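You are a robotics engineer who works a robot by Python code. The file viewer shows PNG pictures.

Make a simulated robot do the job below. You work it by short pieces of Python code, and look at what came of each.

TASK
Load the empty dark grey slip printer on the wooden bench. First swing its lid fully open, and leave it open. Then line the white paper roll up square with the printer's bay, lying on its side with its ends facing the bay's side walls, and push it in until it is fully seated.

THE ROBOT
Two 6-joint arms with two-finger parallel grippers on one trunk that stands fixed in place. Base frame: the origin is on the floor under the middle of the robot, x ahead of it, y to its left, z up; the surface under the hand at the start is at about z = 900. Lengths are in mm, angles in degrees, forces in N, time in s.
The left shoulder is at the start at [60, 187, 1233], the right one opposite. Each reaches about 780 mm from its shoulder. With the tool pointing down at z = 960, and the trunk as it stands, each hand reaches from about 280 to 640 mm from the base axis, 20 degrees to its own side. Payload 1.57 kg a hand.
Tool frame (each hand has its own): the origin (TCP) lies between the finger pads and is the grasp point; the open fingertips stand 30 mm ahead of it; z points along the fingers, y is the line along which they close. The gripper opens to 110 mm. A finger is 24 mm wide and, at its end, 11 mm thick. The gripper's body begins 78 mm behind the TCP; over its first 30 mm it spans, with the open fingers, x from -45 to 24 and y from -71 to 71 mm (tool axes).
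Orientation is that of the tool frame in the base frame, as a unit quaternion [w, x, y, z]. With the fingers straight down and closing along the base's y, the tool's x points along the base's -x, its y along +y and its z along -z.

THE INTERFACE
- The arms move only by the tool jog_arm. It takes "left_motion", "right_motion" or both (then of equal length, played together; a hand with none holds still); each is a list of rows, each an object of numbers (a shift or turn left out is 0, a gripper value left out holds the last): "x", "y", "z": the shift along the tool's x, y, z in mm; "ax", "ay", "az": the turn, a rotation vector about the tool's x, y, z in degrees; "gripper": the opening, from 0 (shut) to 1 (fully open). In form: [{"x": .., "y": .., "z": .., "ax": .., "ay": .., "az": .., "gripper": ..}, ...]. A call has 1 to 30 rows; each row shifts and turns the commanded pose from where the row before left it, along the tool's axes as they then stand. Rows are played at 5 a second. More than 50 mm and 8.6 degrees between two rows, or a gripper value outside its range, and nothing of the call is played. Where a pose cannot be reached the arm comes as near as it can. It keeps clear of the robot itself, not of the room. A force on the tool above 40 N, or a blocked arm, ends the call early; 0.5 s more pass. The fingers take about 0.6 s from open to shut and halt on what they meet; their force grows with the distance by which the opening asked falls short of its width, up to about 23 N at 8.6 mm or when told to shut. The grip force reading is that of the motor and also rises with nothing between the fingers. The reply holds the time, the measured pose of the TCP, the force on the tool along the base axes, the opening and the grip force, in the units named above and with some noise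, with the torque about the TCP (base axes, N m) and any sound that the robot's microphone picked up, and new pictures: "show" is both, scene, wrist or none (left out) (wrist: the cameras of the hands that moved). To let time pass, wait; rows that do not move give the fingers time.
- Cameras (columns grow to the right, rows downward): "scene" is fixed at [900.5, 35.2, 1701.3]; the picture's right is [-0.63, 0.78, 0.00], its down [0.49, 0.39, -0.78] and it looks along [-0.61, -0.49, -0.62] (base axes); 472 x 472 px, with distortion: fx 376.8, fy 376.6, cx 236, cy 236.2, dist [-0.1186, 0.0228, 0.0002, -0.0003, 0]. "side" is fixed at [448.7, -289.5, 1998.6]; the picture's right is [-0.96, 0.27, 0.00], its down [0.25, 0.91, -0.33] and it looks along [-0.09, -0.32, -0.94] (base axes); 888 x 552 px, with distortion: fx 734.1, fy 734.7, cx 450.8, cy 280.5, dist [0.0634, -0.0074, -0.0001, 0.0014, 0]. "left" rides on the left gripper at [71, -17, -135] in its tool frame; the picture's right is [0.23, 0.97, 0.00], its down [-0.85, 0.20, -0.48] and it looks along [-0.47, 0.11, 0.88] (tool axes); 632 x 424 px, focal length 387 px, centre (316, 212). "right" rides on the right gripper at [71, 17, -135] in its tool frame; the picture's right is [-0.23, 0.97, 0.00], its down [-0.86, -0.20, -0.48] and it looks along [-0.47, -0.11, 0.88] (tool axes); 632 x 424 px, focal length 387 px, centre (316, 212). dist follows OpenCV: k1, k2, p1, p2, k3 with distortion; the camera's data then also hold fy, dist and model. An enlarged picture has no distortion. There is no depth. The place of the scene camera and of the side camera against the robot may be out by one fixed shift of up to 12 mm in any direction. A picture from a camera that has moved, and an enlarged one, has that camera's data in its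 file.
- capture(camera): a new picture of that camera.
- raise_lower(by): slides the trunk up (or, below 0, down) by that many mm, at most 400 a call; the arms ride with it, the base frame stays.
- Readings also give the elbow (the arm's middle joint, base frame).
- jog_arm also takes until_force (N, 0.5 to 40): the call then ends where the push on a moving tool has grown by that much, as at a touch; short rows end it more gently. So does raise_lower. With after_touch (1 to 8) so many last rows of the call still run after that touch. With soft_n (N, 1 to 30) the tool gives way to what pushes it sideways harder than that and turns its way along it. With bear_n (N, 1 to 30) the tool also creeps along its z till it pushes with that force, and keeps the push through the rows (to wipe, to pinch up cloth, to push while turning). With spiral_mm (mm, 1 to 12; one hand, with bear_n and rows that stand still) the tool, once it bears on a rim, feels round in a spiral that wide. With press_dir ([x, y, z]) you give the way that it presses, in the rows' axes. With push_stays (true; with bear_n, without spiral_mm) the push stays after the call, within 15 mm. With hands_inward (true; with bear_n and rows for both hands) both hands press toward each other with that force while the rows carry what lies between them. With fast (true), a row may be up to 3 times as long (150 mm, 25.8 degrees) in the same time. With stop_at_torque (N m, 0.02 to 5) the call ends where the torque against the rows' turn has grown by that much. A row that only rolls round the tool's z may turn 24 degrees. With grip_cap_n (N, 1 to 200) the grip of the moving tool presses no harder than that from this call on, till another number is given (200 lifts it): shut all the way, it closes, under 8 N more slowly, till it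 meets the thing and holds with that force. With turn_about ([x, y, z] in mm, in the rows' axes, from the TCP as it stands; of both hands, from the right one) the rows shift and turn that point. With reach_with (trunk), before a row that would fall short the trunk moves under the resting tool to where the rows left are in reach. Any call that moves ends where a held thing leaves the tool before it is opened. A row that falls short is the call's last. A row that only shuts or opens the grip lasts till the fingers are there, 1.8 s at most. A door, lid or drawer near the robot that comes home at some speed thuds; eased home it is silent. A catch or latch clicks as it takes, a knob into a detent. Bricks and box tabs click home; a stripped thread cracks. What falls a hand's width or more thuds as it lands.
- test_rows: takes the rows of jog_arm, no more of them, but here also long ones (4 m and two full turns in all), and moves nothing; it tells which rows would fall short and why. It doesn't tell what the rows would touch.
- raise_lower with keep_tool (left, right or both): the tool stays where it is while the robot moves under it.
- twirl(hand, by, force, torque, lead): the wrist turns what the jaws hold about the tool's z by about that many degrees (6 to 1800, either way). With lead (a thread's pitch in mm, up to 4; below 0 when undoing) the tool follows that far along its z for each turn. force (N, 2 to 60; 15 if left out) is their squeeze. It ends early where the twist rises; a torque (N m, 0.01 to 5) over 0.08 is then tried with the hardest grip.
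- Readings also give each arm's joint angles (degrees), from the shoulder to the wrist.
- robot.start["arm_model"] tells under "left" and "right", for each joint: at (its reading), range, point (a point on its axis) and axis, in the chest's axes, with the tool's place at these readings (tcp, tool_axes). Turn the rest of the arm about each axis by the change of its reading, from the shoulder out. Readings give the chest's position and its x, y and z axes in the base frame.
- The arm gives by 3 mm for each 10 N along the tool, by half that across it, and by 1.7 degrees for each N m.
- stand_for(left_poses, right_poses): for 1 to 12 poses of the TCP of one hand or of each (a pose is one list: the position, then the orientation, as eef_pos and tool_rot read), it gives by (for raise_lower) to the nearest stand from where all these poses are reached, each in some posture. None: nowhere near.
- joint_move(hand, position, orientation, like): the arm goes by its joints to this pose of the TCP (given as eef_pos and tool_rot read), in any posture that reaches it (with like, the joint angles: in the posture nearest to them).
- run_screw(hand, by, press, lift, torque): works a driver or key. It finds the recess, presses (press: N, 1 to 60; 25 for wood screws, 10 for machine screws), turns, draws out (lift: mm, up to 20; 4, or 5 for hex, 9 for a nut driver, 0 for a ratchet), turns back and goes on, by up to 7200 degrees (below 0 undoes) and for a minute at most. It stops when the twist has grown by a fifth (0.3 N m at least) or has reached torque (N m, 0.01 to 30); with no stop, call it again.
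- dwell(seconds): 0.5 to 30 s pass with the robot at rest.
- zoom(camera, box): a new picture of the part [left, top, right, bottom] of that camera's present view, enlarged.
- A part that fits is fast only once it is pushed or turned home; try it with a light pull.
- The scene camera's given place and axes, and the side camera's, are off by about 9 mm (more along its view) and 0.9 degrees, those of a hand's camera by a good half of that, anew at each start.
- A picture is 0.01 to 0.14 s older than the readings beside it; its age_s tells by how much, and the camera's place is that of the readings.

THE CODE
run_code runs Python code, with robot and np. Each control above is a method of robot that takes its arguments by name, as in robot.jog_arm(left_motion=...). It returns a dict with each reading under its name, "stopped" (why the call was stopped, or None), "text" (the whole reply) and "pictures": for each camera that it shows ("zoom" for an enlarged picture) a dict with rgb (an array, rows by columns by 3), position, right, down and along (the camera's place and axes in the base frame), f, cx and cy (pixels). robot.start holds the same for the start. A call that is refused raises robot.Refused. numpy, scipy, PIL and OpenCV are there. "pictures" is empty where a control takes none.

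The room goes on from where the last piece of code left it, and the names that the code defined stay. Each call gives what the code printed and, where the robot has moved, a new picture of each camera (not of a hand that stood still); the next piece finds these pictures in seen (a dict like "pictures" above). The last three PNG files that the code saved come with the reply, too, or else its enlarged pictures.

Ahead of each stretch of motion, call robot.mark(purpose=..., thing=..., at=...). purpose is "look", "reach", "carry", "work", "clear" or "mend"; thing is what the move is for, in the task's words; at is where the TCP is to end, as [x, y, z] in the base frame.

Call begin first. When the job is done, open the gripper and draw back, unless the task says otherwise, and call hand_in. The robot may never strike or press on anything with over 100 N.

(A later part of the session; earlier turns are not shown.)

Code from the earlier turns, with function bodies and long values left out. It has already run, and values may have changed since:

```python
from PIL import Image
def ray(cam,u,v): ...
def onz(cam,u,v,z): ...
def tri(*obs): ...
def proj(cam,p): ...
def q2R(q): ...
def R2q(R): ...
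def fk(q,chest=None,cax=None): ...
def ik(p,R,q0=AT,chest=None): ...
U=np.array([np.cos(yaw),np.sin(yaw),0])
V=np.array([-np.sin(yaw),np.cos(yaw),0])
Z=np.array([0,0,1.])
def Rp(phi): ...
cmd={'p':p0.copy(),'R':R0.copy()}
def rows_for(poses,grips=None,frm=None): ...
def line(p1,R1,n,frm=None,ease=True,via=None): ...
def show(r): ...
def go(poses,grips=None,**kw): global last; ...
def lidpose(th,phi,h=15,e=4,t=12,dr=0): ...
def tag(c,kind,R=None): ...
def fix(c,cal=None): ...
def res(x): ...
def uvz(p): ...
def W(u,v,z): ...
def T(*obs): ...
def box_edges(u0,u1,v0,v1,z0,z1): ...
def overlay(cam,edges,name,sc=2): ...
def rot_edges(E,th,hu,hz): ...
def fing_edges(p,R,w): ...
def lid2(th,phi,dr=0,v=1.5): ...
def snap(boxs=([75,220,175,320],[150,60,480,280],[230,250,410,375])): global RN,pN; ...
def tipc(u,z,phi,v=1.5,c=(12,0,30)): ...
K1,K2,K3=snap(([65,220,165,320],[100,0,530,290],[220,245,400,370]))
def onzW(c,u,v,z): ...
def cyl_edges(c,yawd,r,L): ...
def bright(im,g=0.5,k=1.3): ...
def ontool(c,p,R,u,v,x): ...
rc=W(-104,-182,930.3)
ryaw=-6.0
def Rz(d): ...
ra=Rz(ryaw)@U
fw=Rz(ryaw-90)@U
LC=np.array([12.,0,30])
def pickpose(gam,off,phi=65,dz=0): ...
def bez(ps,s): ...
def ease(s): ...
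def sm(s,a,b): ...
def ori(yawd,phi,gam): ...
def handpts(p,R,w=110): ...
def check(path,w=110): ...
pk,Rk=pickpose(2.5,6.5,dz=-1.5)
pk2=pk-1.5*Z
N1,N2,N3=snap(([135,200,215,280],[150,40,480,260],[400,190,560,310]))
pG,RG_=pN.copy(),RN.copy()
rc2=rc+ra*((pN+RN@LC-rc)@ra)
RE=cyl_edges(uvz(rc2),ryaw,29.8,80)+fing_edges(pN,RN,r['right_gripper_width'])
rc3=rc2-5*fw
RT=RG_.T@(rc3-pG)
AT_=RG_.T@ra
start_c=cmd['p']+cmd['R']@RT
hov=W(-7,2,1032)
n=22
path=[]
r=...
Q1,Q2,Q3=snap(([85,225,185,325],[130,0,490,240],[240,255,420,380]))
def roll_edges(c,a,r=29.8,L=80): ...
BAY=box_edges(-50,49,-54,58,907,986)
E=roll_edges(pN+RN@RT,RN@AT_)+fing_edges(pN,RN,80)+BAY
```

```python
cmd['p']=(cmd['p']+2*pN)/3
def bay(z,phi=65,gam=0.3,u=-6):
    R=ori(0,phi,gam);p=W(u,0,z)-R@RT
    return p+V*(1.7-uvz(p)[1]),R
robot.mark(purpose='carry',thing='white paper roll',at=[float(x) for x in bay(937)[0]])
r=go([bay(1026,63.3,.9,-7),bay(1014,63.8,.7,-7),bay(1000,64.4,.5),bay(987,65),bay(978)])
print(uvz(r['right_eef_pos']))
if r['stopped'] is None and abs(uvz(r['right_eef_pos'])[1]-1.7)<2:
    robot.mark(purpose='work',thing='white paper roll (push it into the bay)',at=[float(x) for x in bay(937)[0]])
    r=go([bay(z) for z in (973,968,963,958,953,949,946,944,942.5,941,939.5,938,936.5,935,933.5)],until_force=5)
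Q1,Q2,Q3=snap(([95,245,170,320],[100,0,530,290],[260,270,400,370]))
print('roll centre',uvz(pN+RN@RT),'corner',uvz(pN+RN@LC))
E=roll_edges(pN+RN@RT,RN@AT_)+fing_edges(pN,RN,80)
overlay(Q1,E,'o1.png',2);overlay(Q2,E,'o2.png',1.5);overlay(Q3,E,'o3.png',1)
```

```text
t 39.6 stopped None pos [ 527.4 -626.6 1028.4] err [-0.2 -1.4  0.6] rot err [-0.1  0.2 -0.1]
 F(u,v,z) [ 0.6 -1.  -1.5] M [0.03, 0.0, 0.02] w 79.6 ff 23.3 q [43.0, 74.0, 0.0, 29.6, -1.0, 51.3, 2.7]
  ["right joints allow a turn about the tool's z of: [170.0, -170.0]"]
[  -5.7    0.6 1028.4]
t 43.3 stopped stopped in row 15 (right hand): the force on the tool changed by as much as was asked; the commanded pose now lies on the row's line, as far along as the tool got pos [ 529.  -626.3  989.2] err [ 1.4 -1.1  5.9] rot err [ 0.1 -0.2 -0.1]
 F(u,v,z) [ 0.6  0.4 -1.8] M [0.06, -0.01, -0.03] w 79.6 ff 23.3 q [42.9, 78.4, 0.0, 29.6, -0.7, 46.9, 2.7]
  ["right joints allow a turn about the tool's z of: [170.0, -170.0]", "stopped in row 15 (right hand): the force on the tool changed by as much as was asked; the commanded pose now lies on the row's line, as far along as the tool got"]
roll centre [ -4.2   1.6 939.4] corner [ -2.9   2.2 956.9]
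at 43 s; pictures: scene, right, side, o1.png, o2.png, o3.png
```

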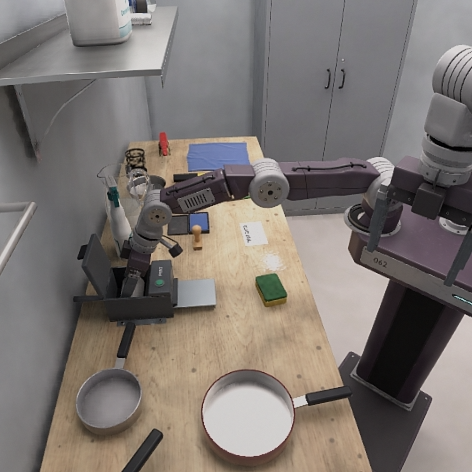

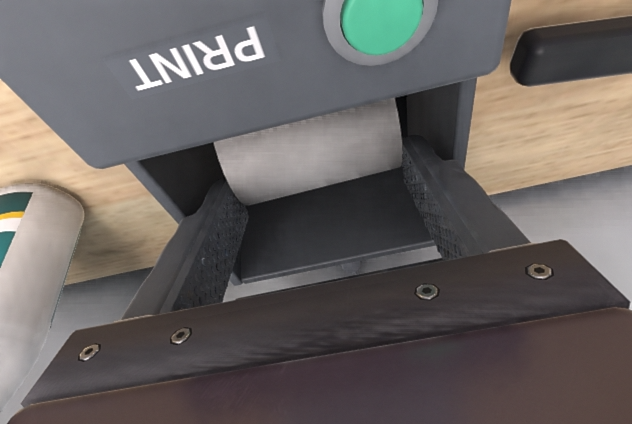

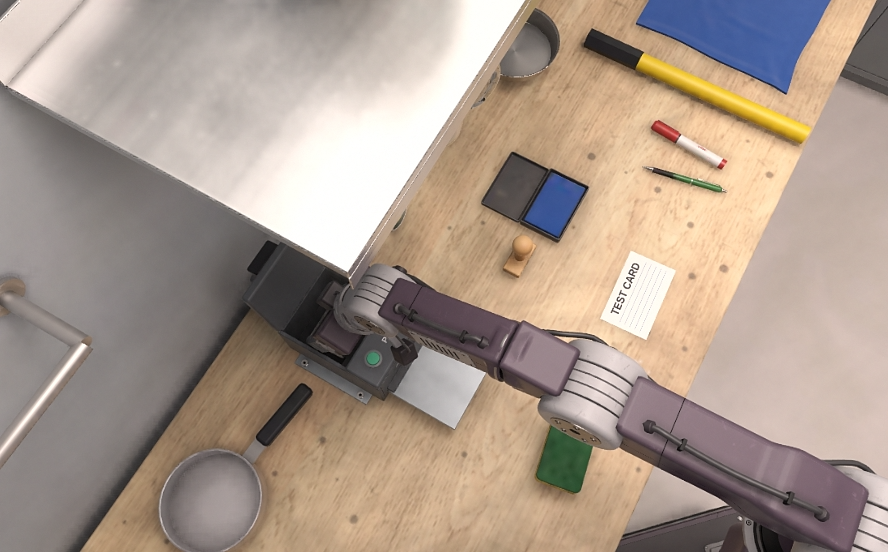

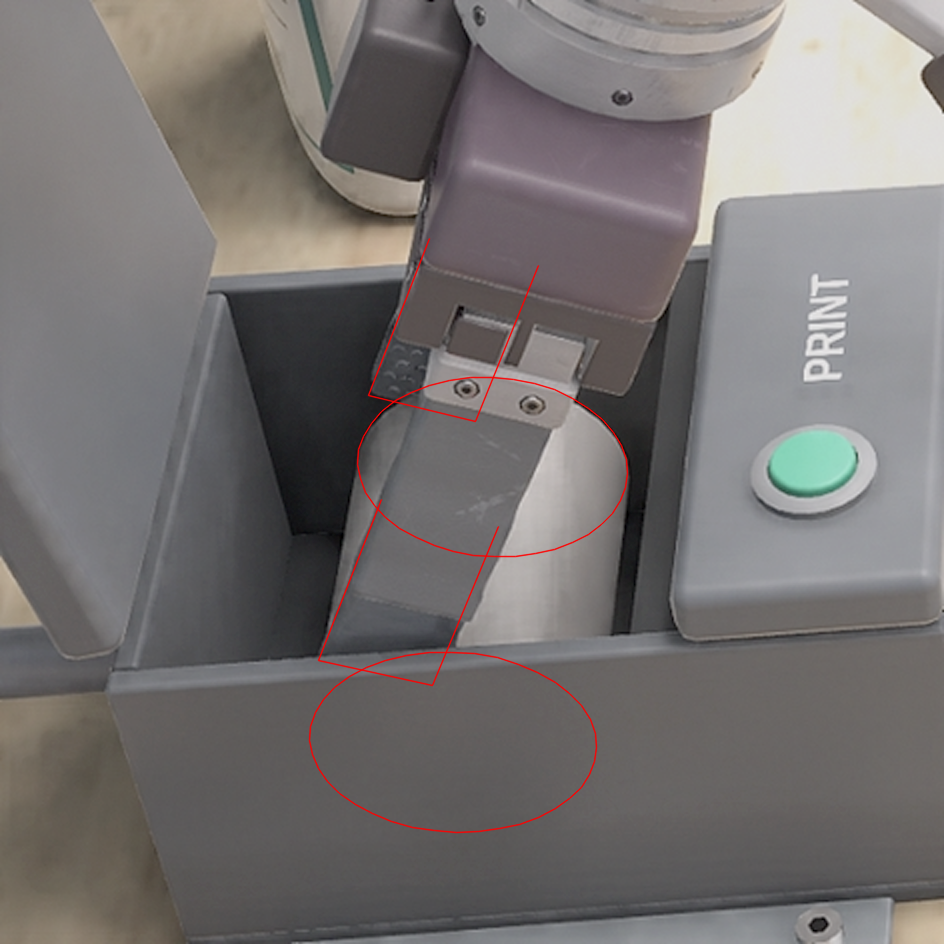

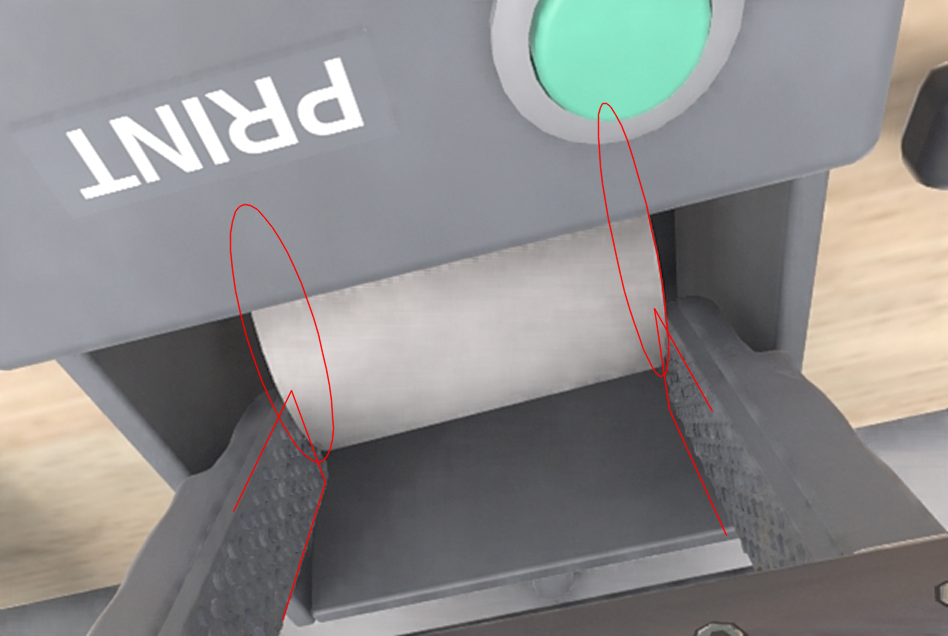

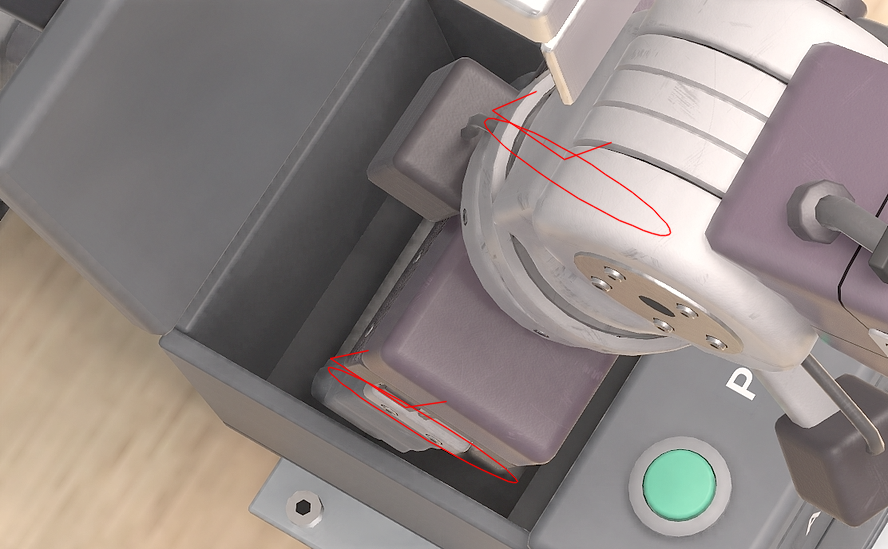

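```python
robot.mark(purpose='work',thing='white paper roll (push it home)',at=[float(x) for x in bay(936,u=-4.5)[0]])
r=go([bay(938.5,65,1.3,-4.5),bay(937,65,2.2,-4.5),bay(935.5,65,2.4,-4.5)]+[bay(934,65,2.4,-4.5)]*4,until_force=20)
Q1,Q2,Q3=snap(([95,245,170,320],[100,0,530,290],[260,270,400,370]))
print('roll centre',uvz(pN+RN@RT),'corner',uvz(pN+RN@LC))
F=np.array(r['right_force']);M=np.array(r['right_moment'])*1000
print('moment uvz',M@U,M@V,M[2],'line of action',uvz(pN+np.cross(F,M)/(F@F)))
E=roll_edges(pN+RN@RT,RN@AT_)+fing_edges(pN,RN,80)
overlay(Q1,E,'o1.png',2);overlay(Q2,E,'o2.png',1.5)
```

```text
t 44.8 stopped None pos [ 526.5 -628.   987.3] err [-2.2 -1.7  3.5] rot err [-0.3 -0.   0. ]
 F(u,v,z) [ 1.  -1.6  5.6] M [0.19, -0.11, 0.02] w 79.6 ff 23.1 q [43.8, 79.1, 0.0, 28.6, 2.1, 46.9, 0.5]
  ["right joints allow a turn about the tool's z of: [170.0, -170.0]"]
roll centre [ -4.6   0.1 937.5] corner [ -3.4   0.2 955.1]
moment uvz 212.13203435596427 56.568542494923776 20.0 line of action [-15.3  32.5 998.4]
at 45 s; pictures: scene, side, o1.png, o2.png
```

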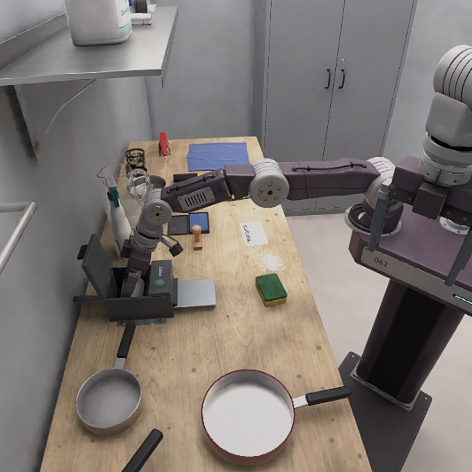

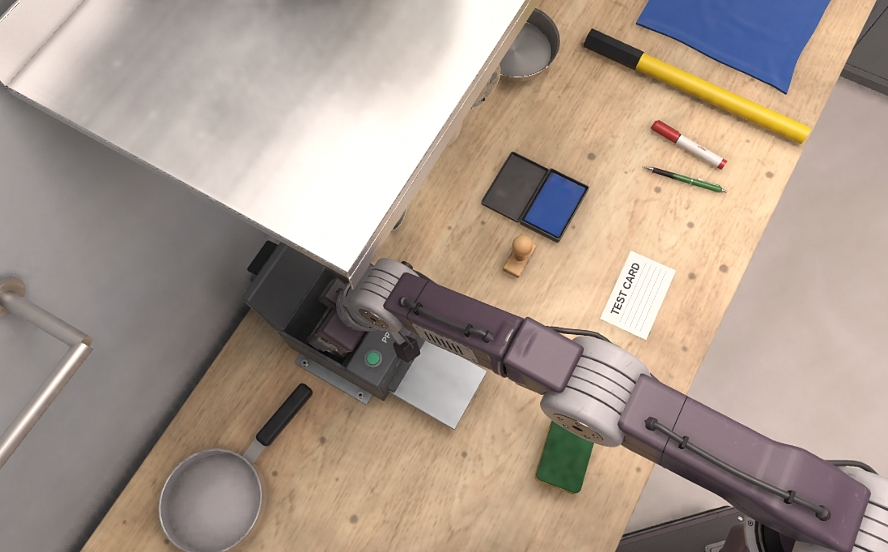

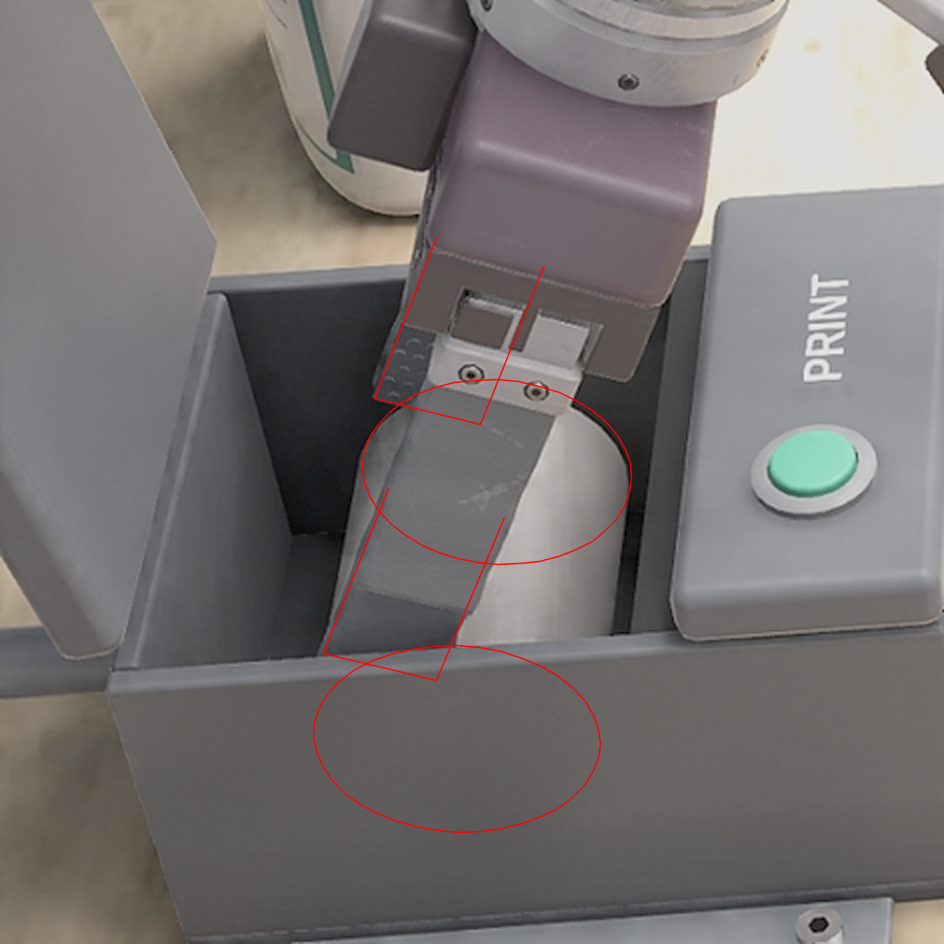

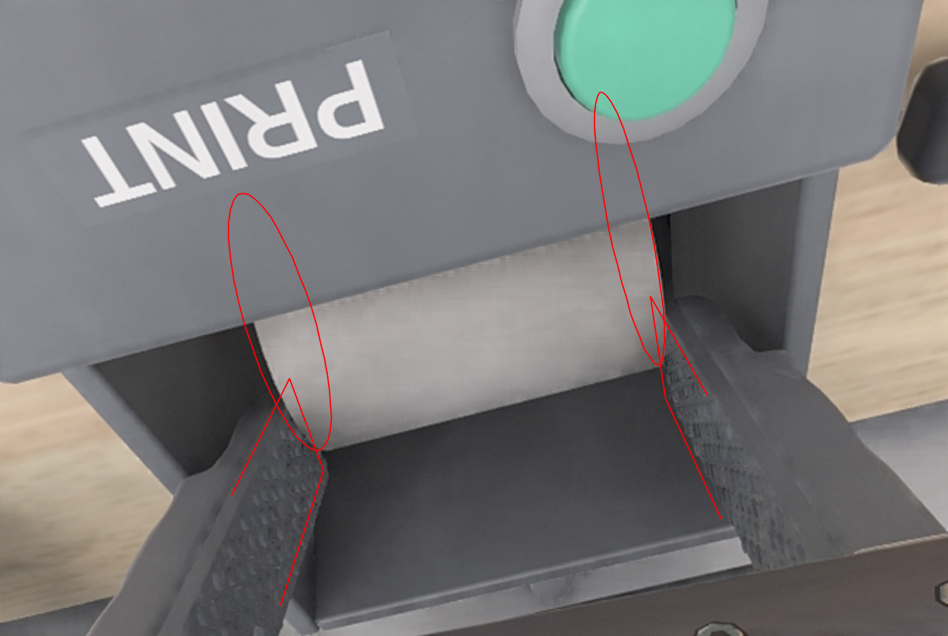

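```python
Rr=cmd['R'].copy();p1=cmd['p']+2.4*Z+2.0*V
robot.mark(purpose='clear',thing='white paper roll',at=[float(x) for x in p1+62*Z-12*U])
r=go([(p1,Rr),(p1,Rr),(p1,Rr)],[None,None,84.5/110])
print(uvz(r['right_eef_pos']))
if r['right_gripper_width']>82.5:
    r=go([(p1+dz*Z-du*U,Rr) for dz,du in ((4,0),(11,0),(21,1),(34,3),(49,7),(62,12))])
Q1,Q2,Q3=snap(([75,228,175,328],[100,0,530,290],[240,240,420,380]))
```

```text
t 46.1 stopped None pos [ 529.4 -624.4  986.8] err [-0.7  0.5  0.6] rot err [ 0.   0.6 -0.1]
 F(u,v,z) [-0.5  0.4  1.4] M [0.0, 0.0, 0.03] w 84.5 ff 0.1 q [43.4, 80.5, 0.0, 25.4, 1.6, 49.3, 1.2]
  ["right joints allow a turn about the tool's z of: [170.0, -170.0]"]
[ -5.8   3.5 986.8]
t 47.9 stopped None pos [ 522.  -617.8 1048.3] err [ 0.4 -1.4  0.1] rot err [ 0.   0.6 -0.1]
 F(u,v,z) [-0.1 -0.6 -0.6] M [0.0, 0.01, 0.02] w 84.5 ff 0.1 q [43.5, 67.2, 0.0, 39.5, 1.6, 48.5, 1.1]
  ["right joints allow a turn about the tool's z of: [170.0, -170.0]"]
at 48 s; pictures: scene, right, side, 104_zoom.png, 105_zoom.png, 106_zoom.png
```

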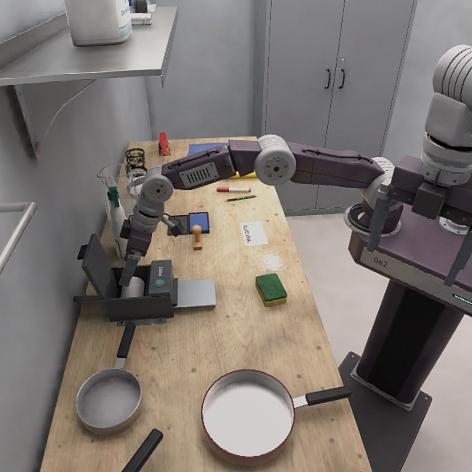

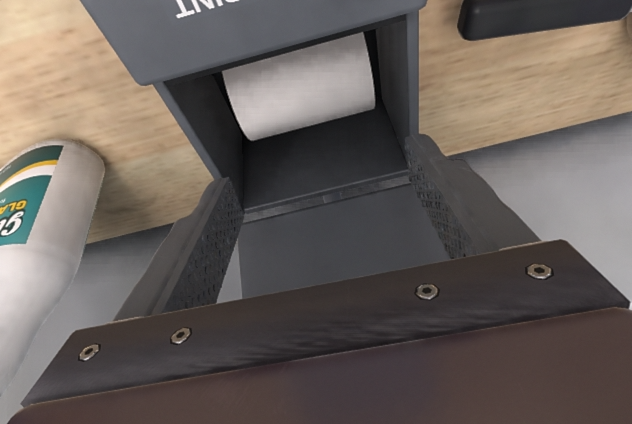

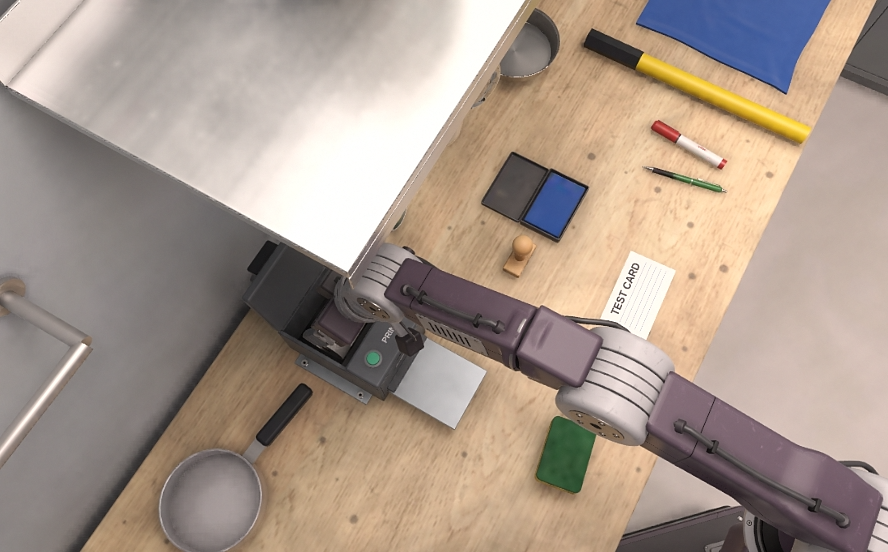

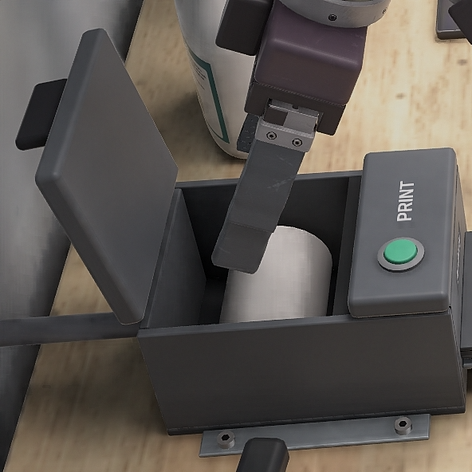

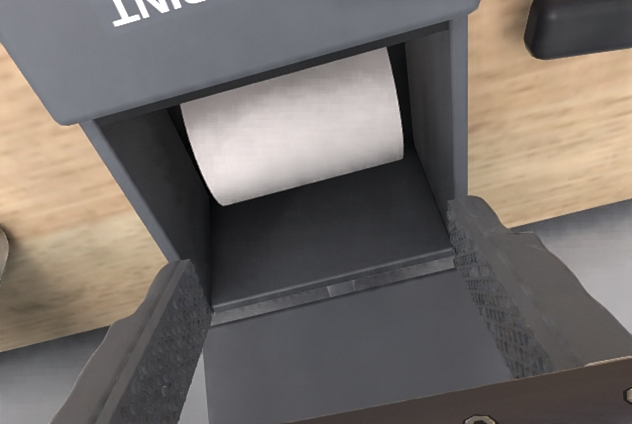

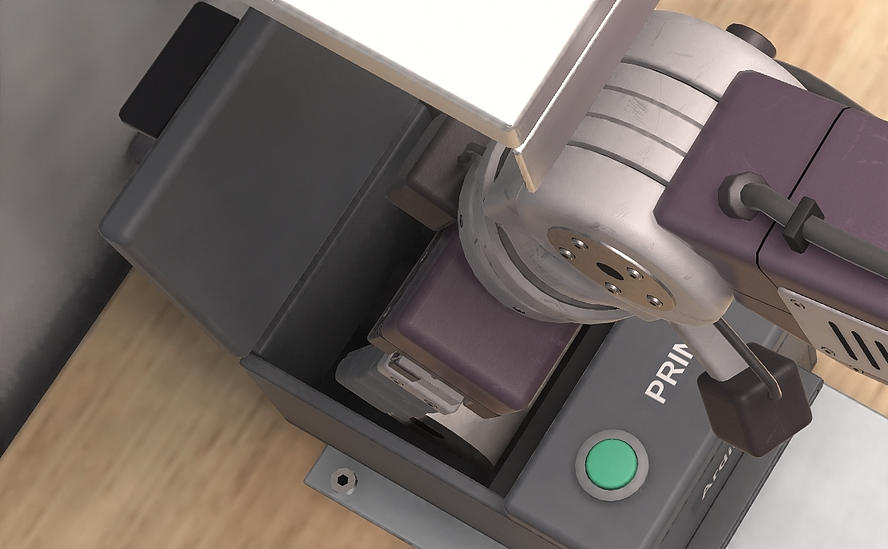

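```python
pe=W(-175,-10,1130);Re=ori(0,78,0)
path=line(pe,Re,10,via=cmd['p']+65*Z-35*U)
print(robot.test_rows(right_motion=rows_for(path))['text'])
robot.mark(purpose='clear',thing='slip printer',at=[float(x) for x in pe])
r=go(path,[None,0.85,0.93,1]+[None]*6)
Q1,Q2,Q3=snap(([75,228,175,328],[100,0,530,290],[240,240,420,380]))
print('hole',onzW(Q3,428,428,937.5))
E=roll_edges(W(-4.5,1.5,937.5),V)+box_edges(-50,49,-54,58,907.5,986)
overlay(Q1,E,'o1.png',2);overlay(Q3,E,'o2.png',1.3)
Kf=robot.zoom(camera='side',box=[220,245,400,370])['pictures']['zoom']
Image.fromarray(np.hstack([x['rgb'][0:400,100:400] for x in (K3,Kf)])).save('o3.png')
```

```text
every row is in reach
t 50.4 stopped None pos [ 399.8 -514.1 1129.9] err [-0.4  0.2 -0.1] rot err [ 0.1  0.5 -0.1]
 F(u,v,z) [-0.8 -0.5  0.2] M [-0.01, 0.01, 0.01] w 109.7 ff 0.2 q [43.5, 32.4, 0.0, 84.9, -0.9, 51.0, 2.1]
  ["right joints allow a turn about the tool's z of: [170.0, -170.0]"]
hole [ -5.4  43.7 937.5]
at 50 s; pictures: scene, right, side, o1.png, o2.png, o3.png
```

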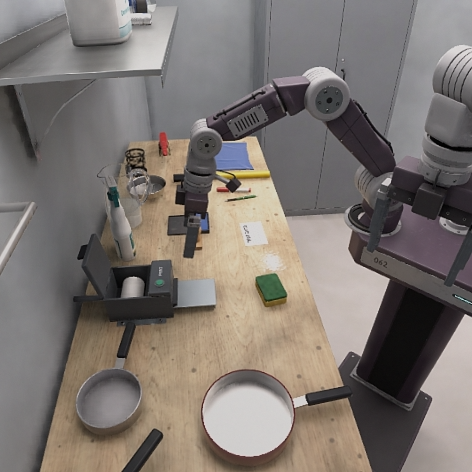

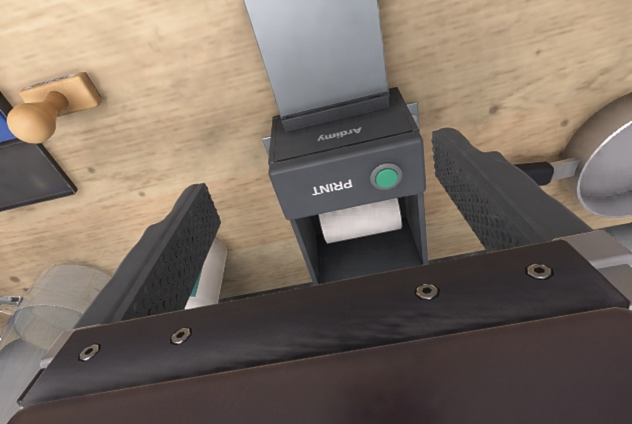

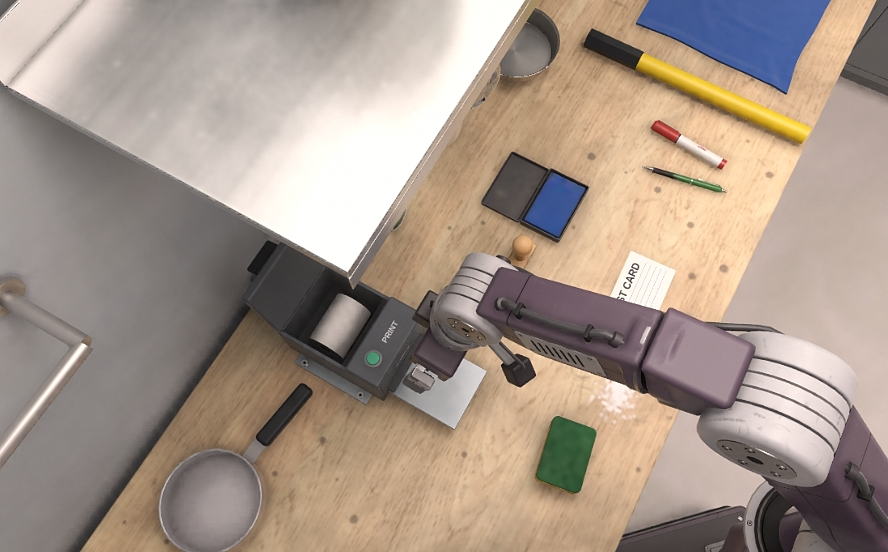

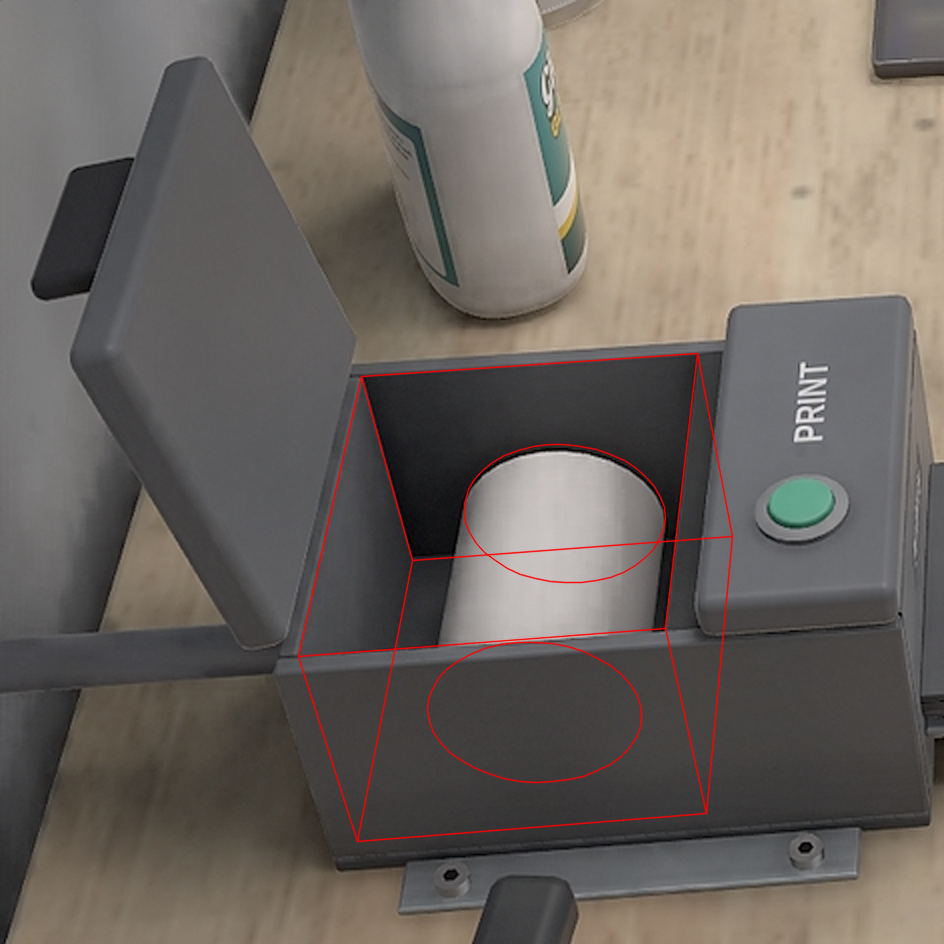

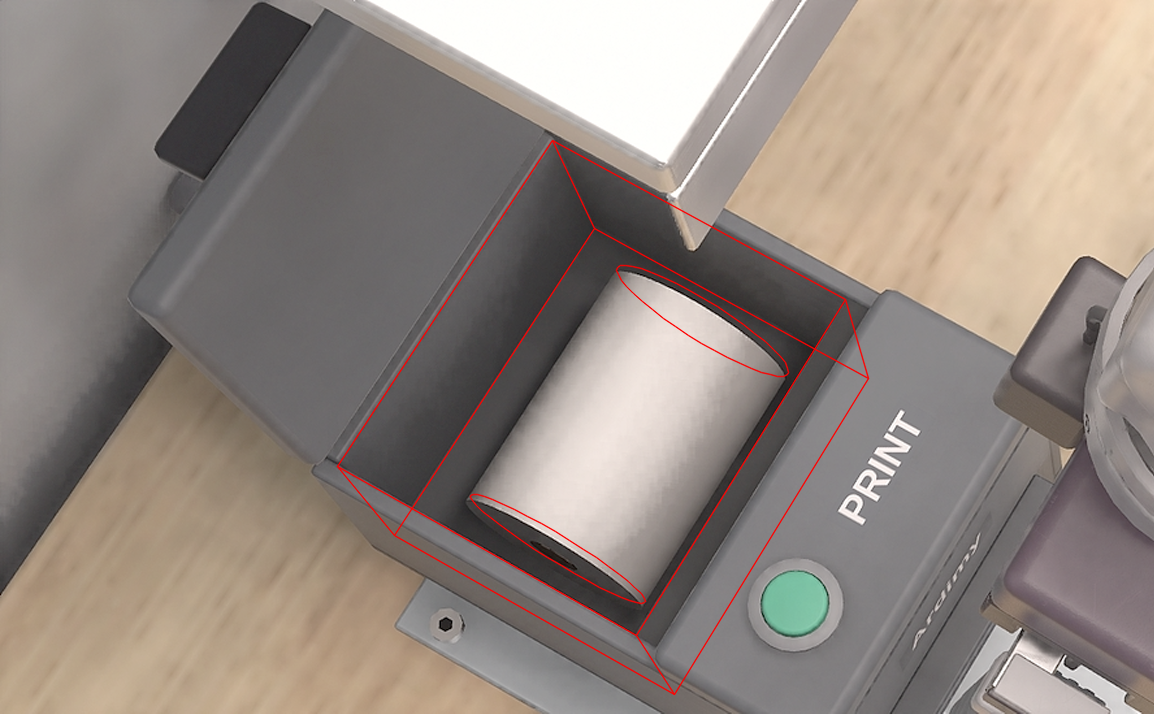

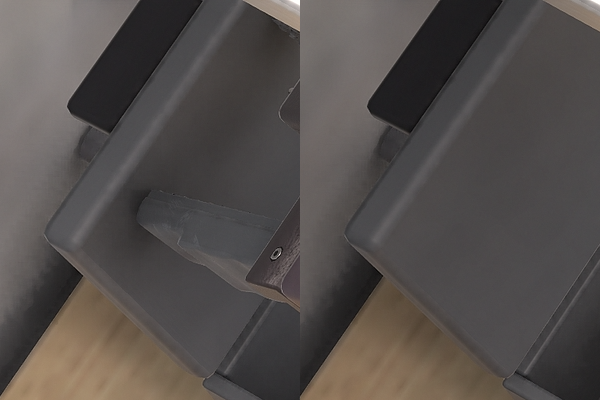

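Request:
hand_in()

```text
Handed in.
```

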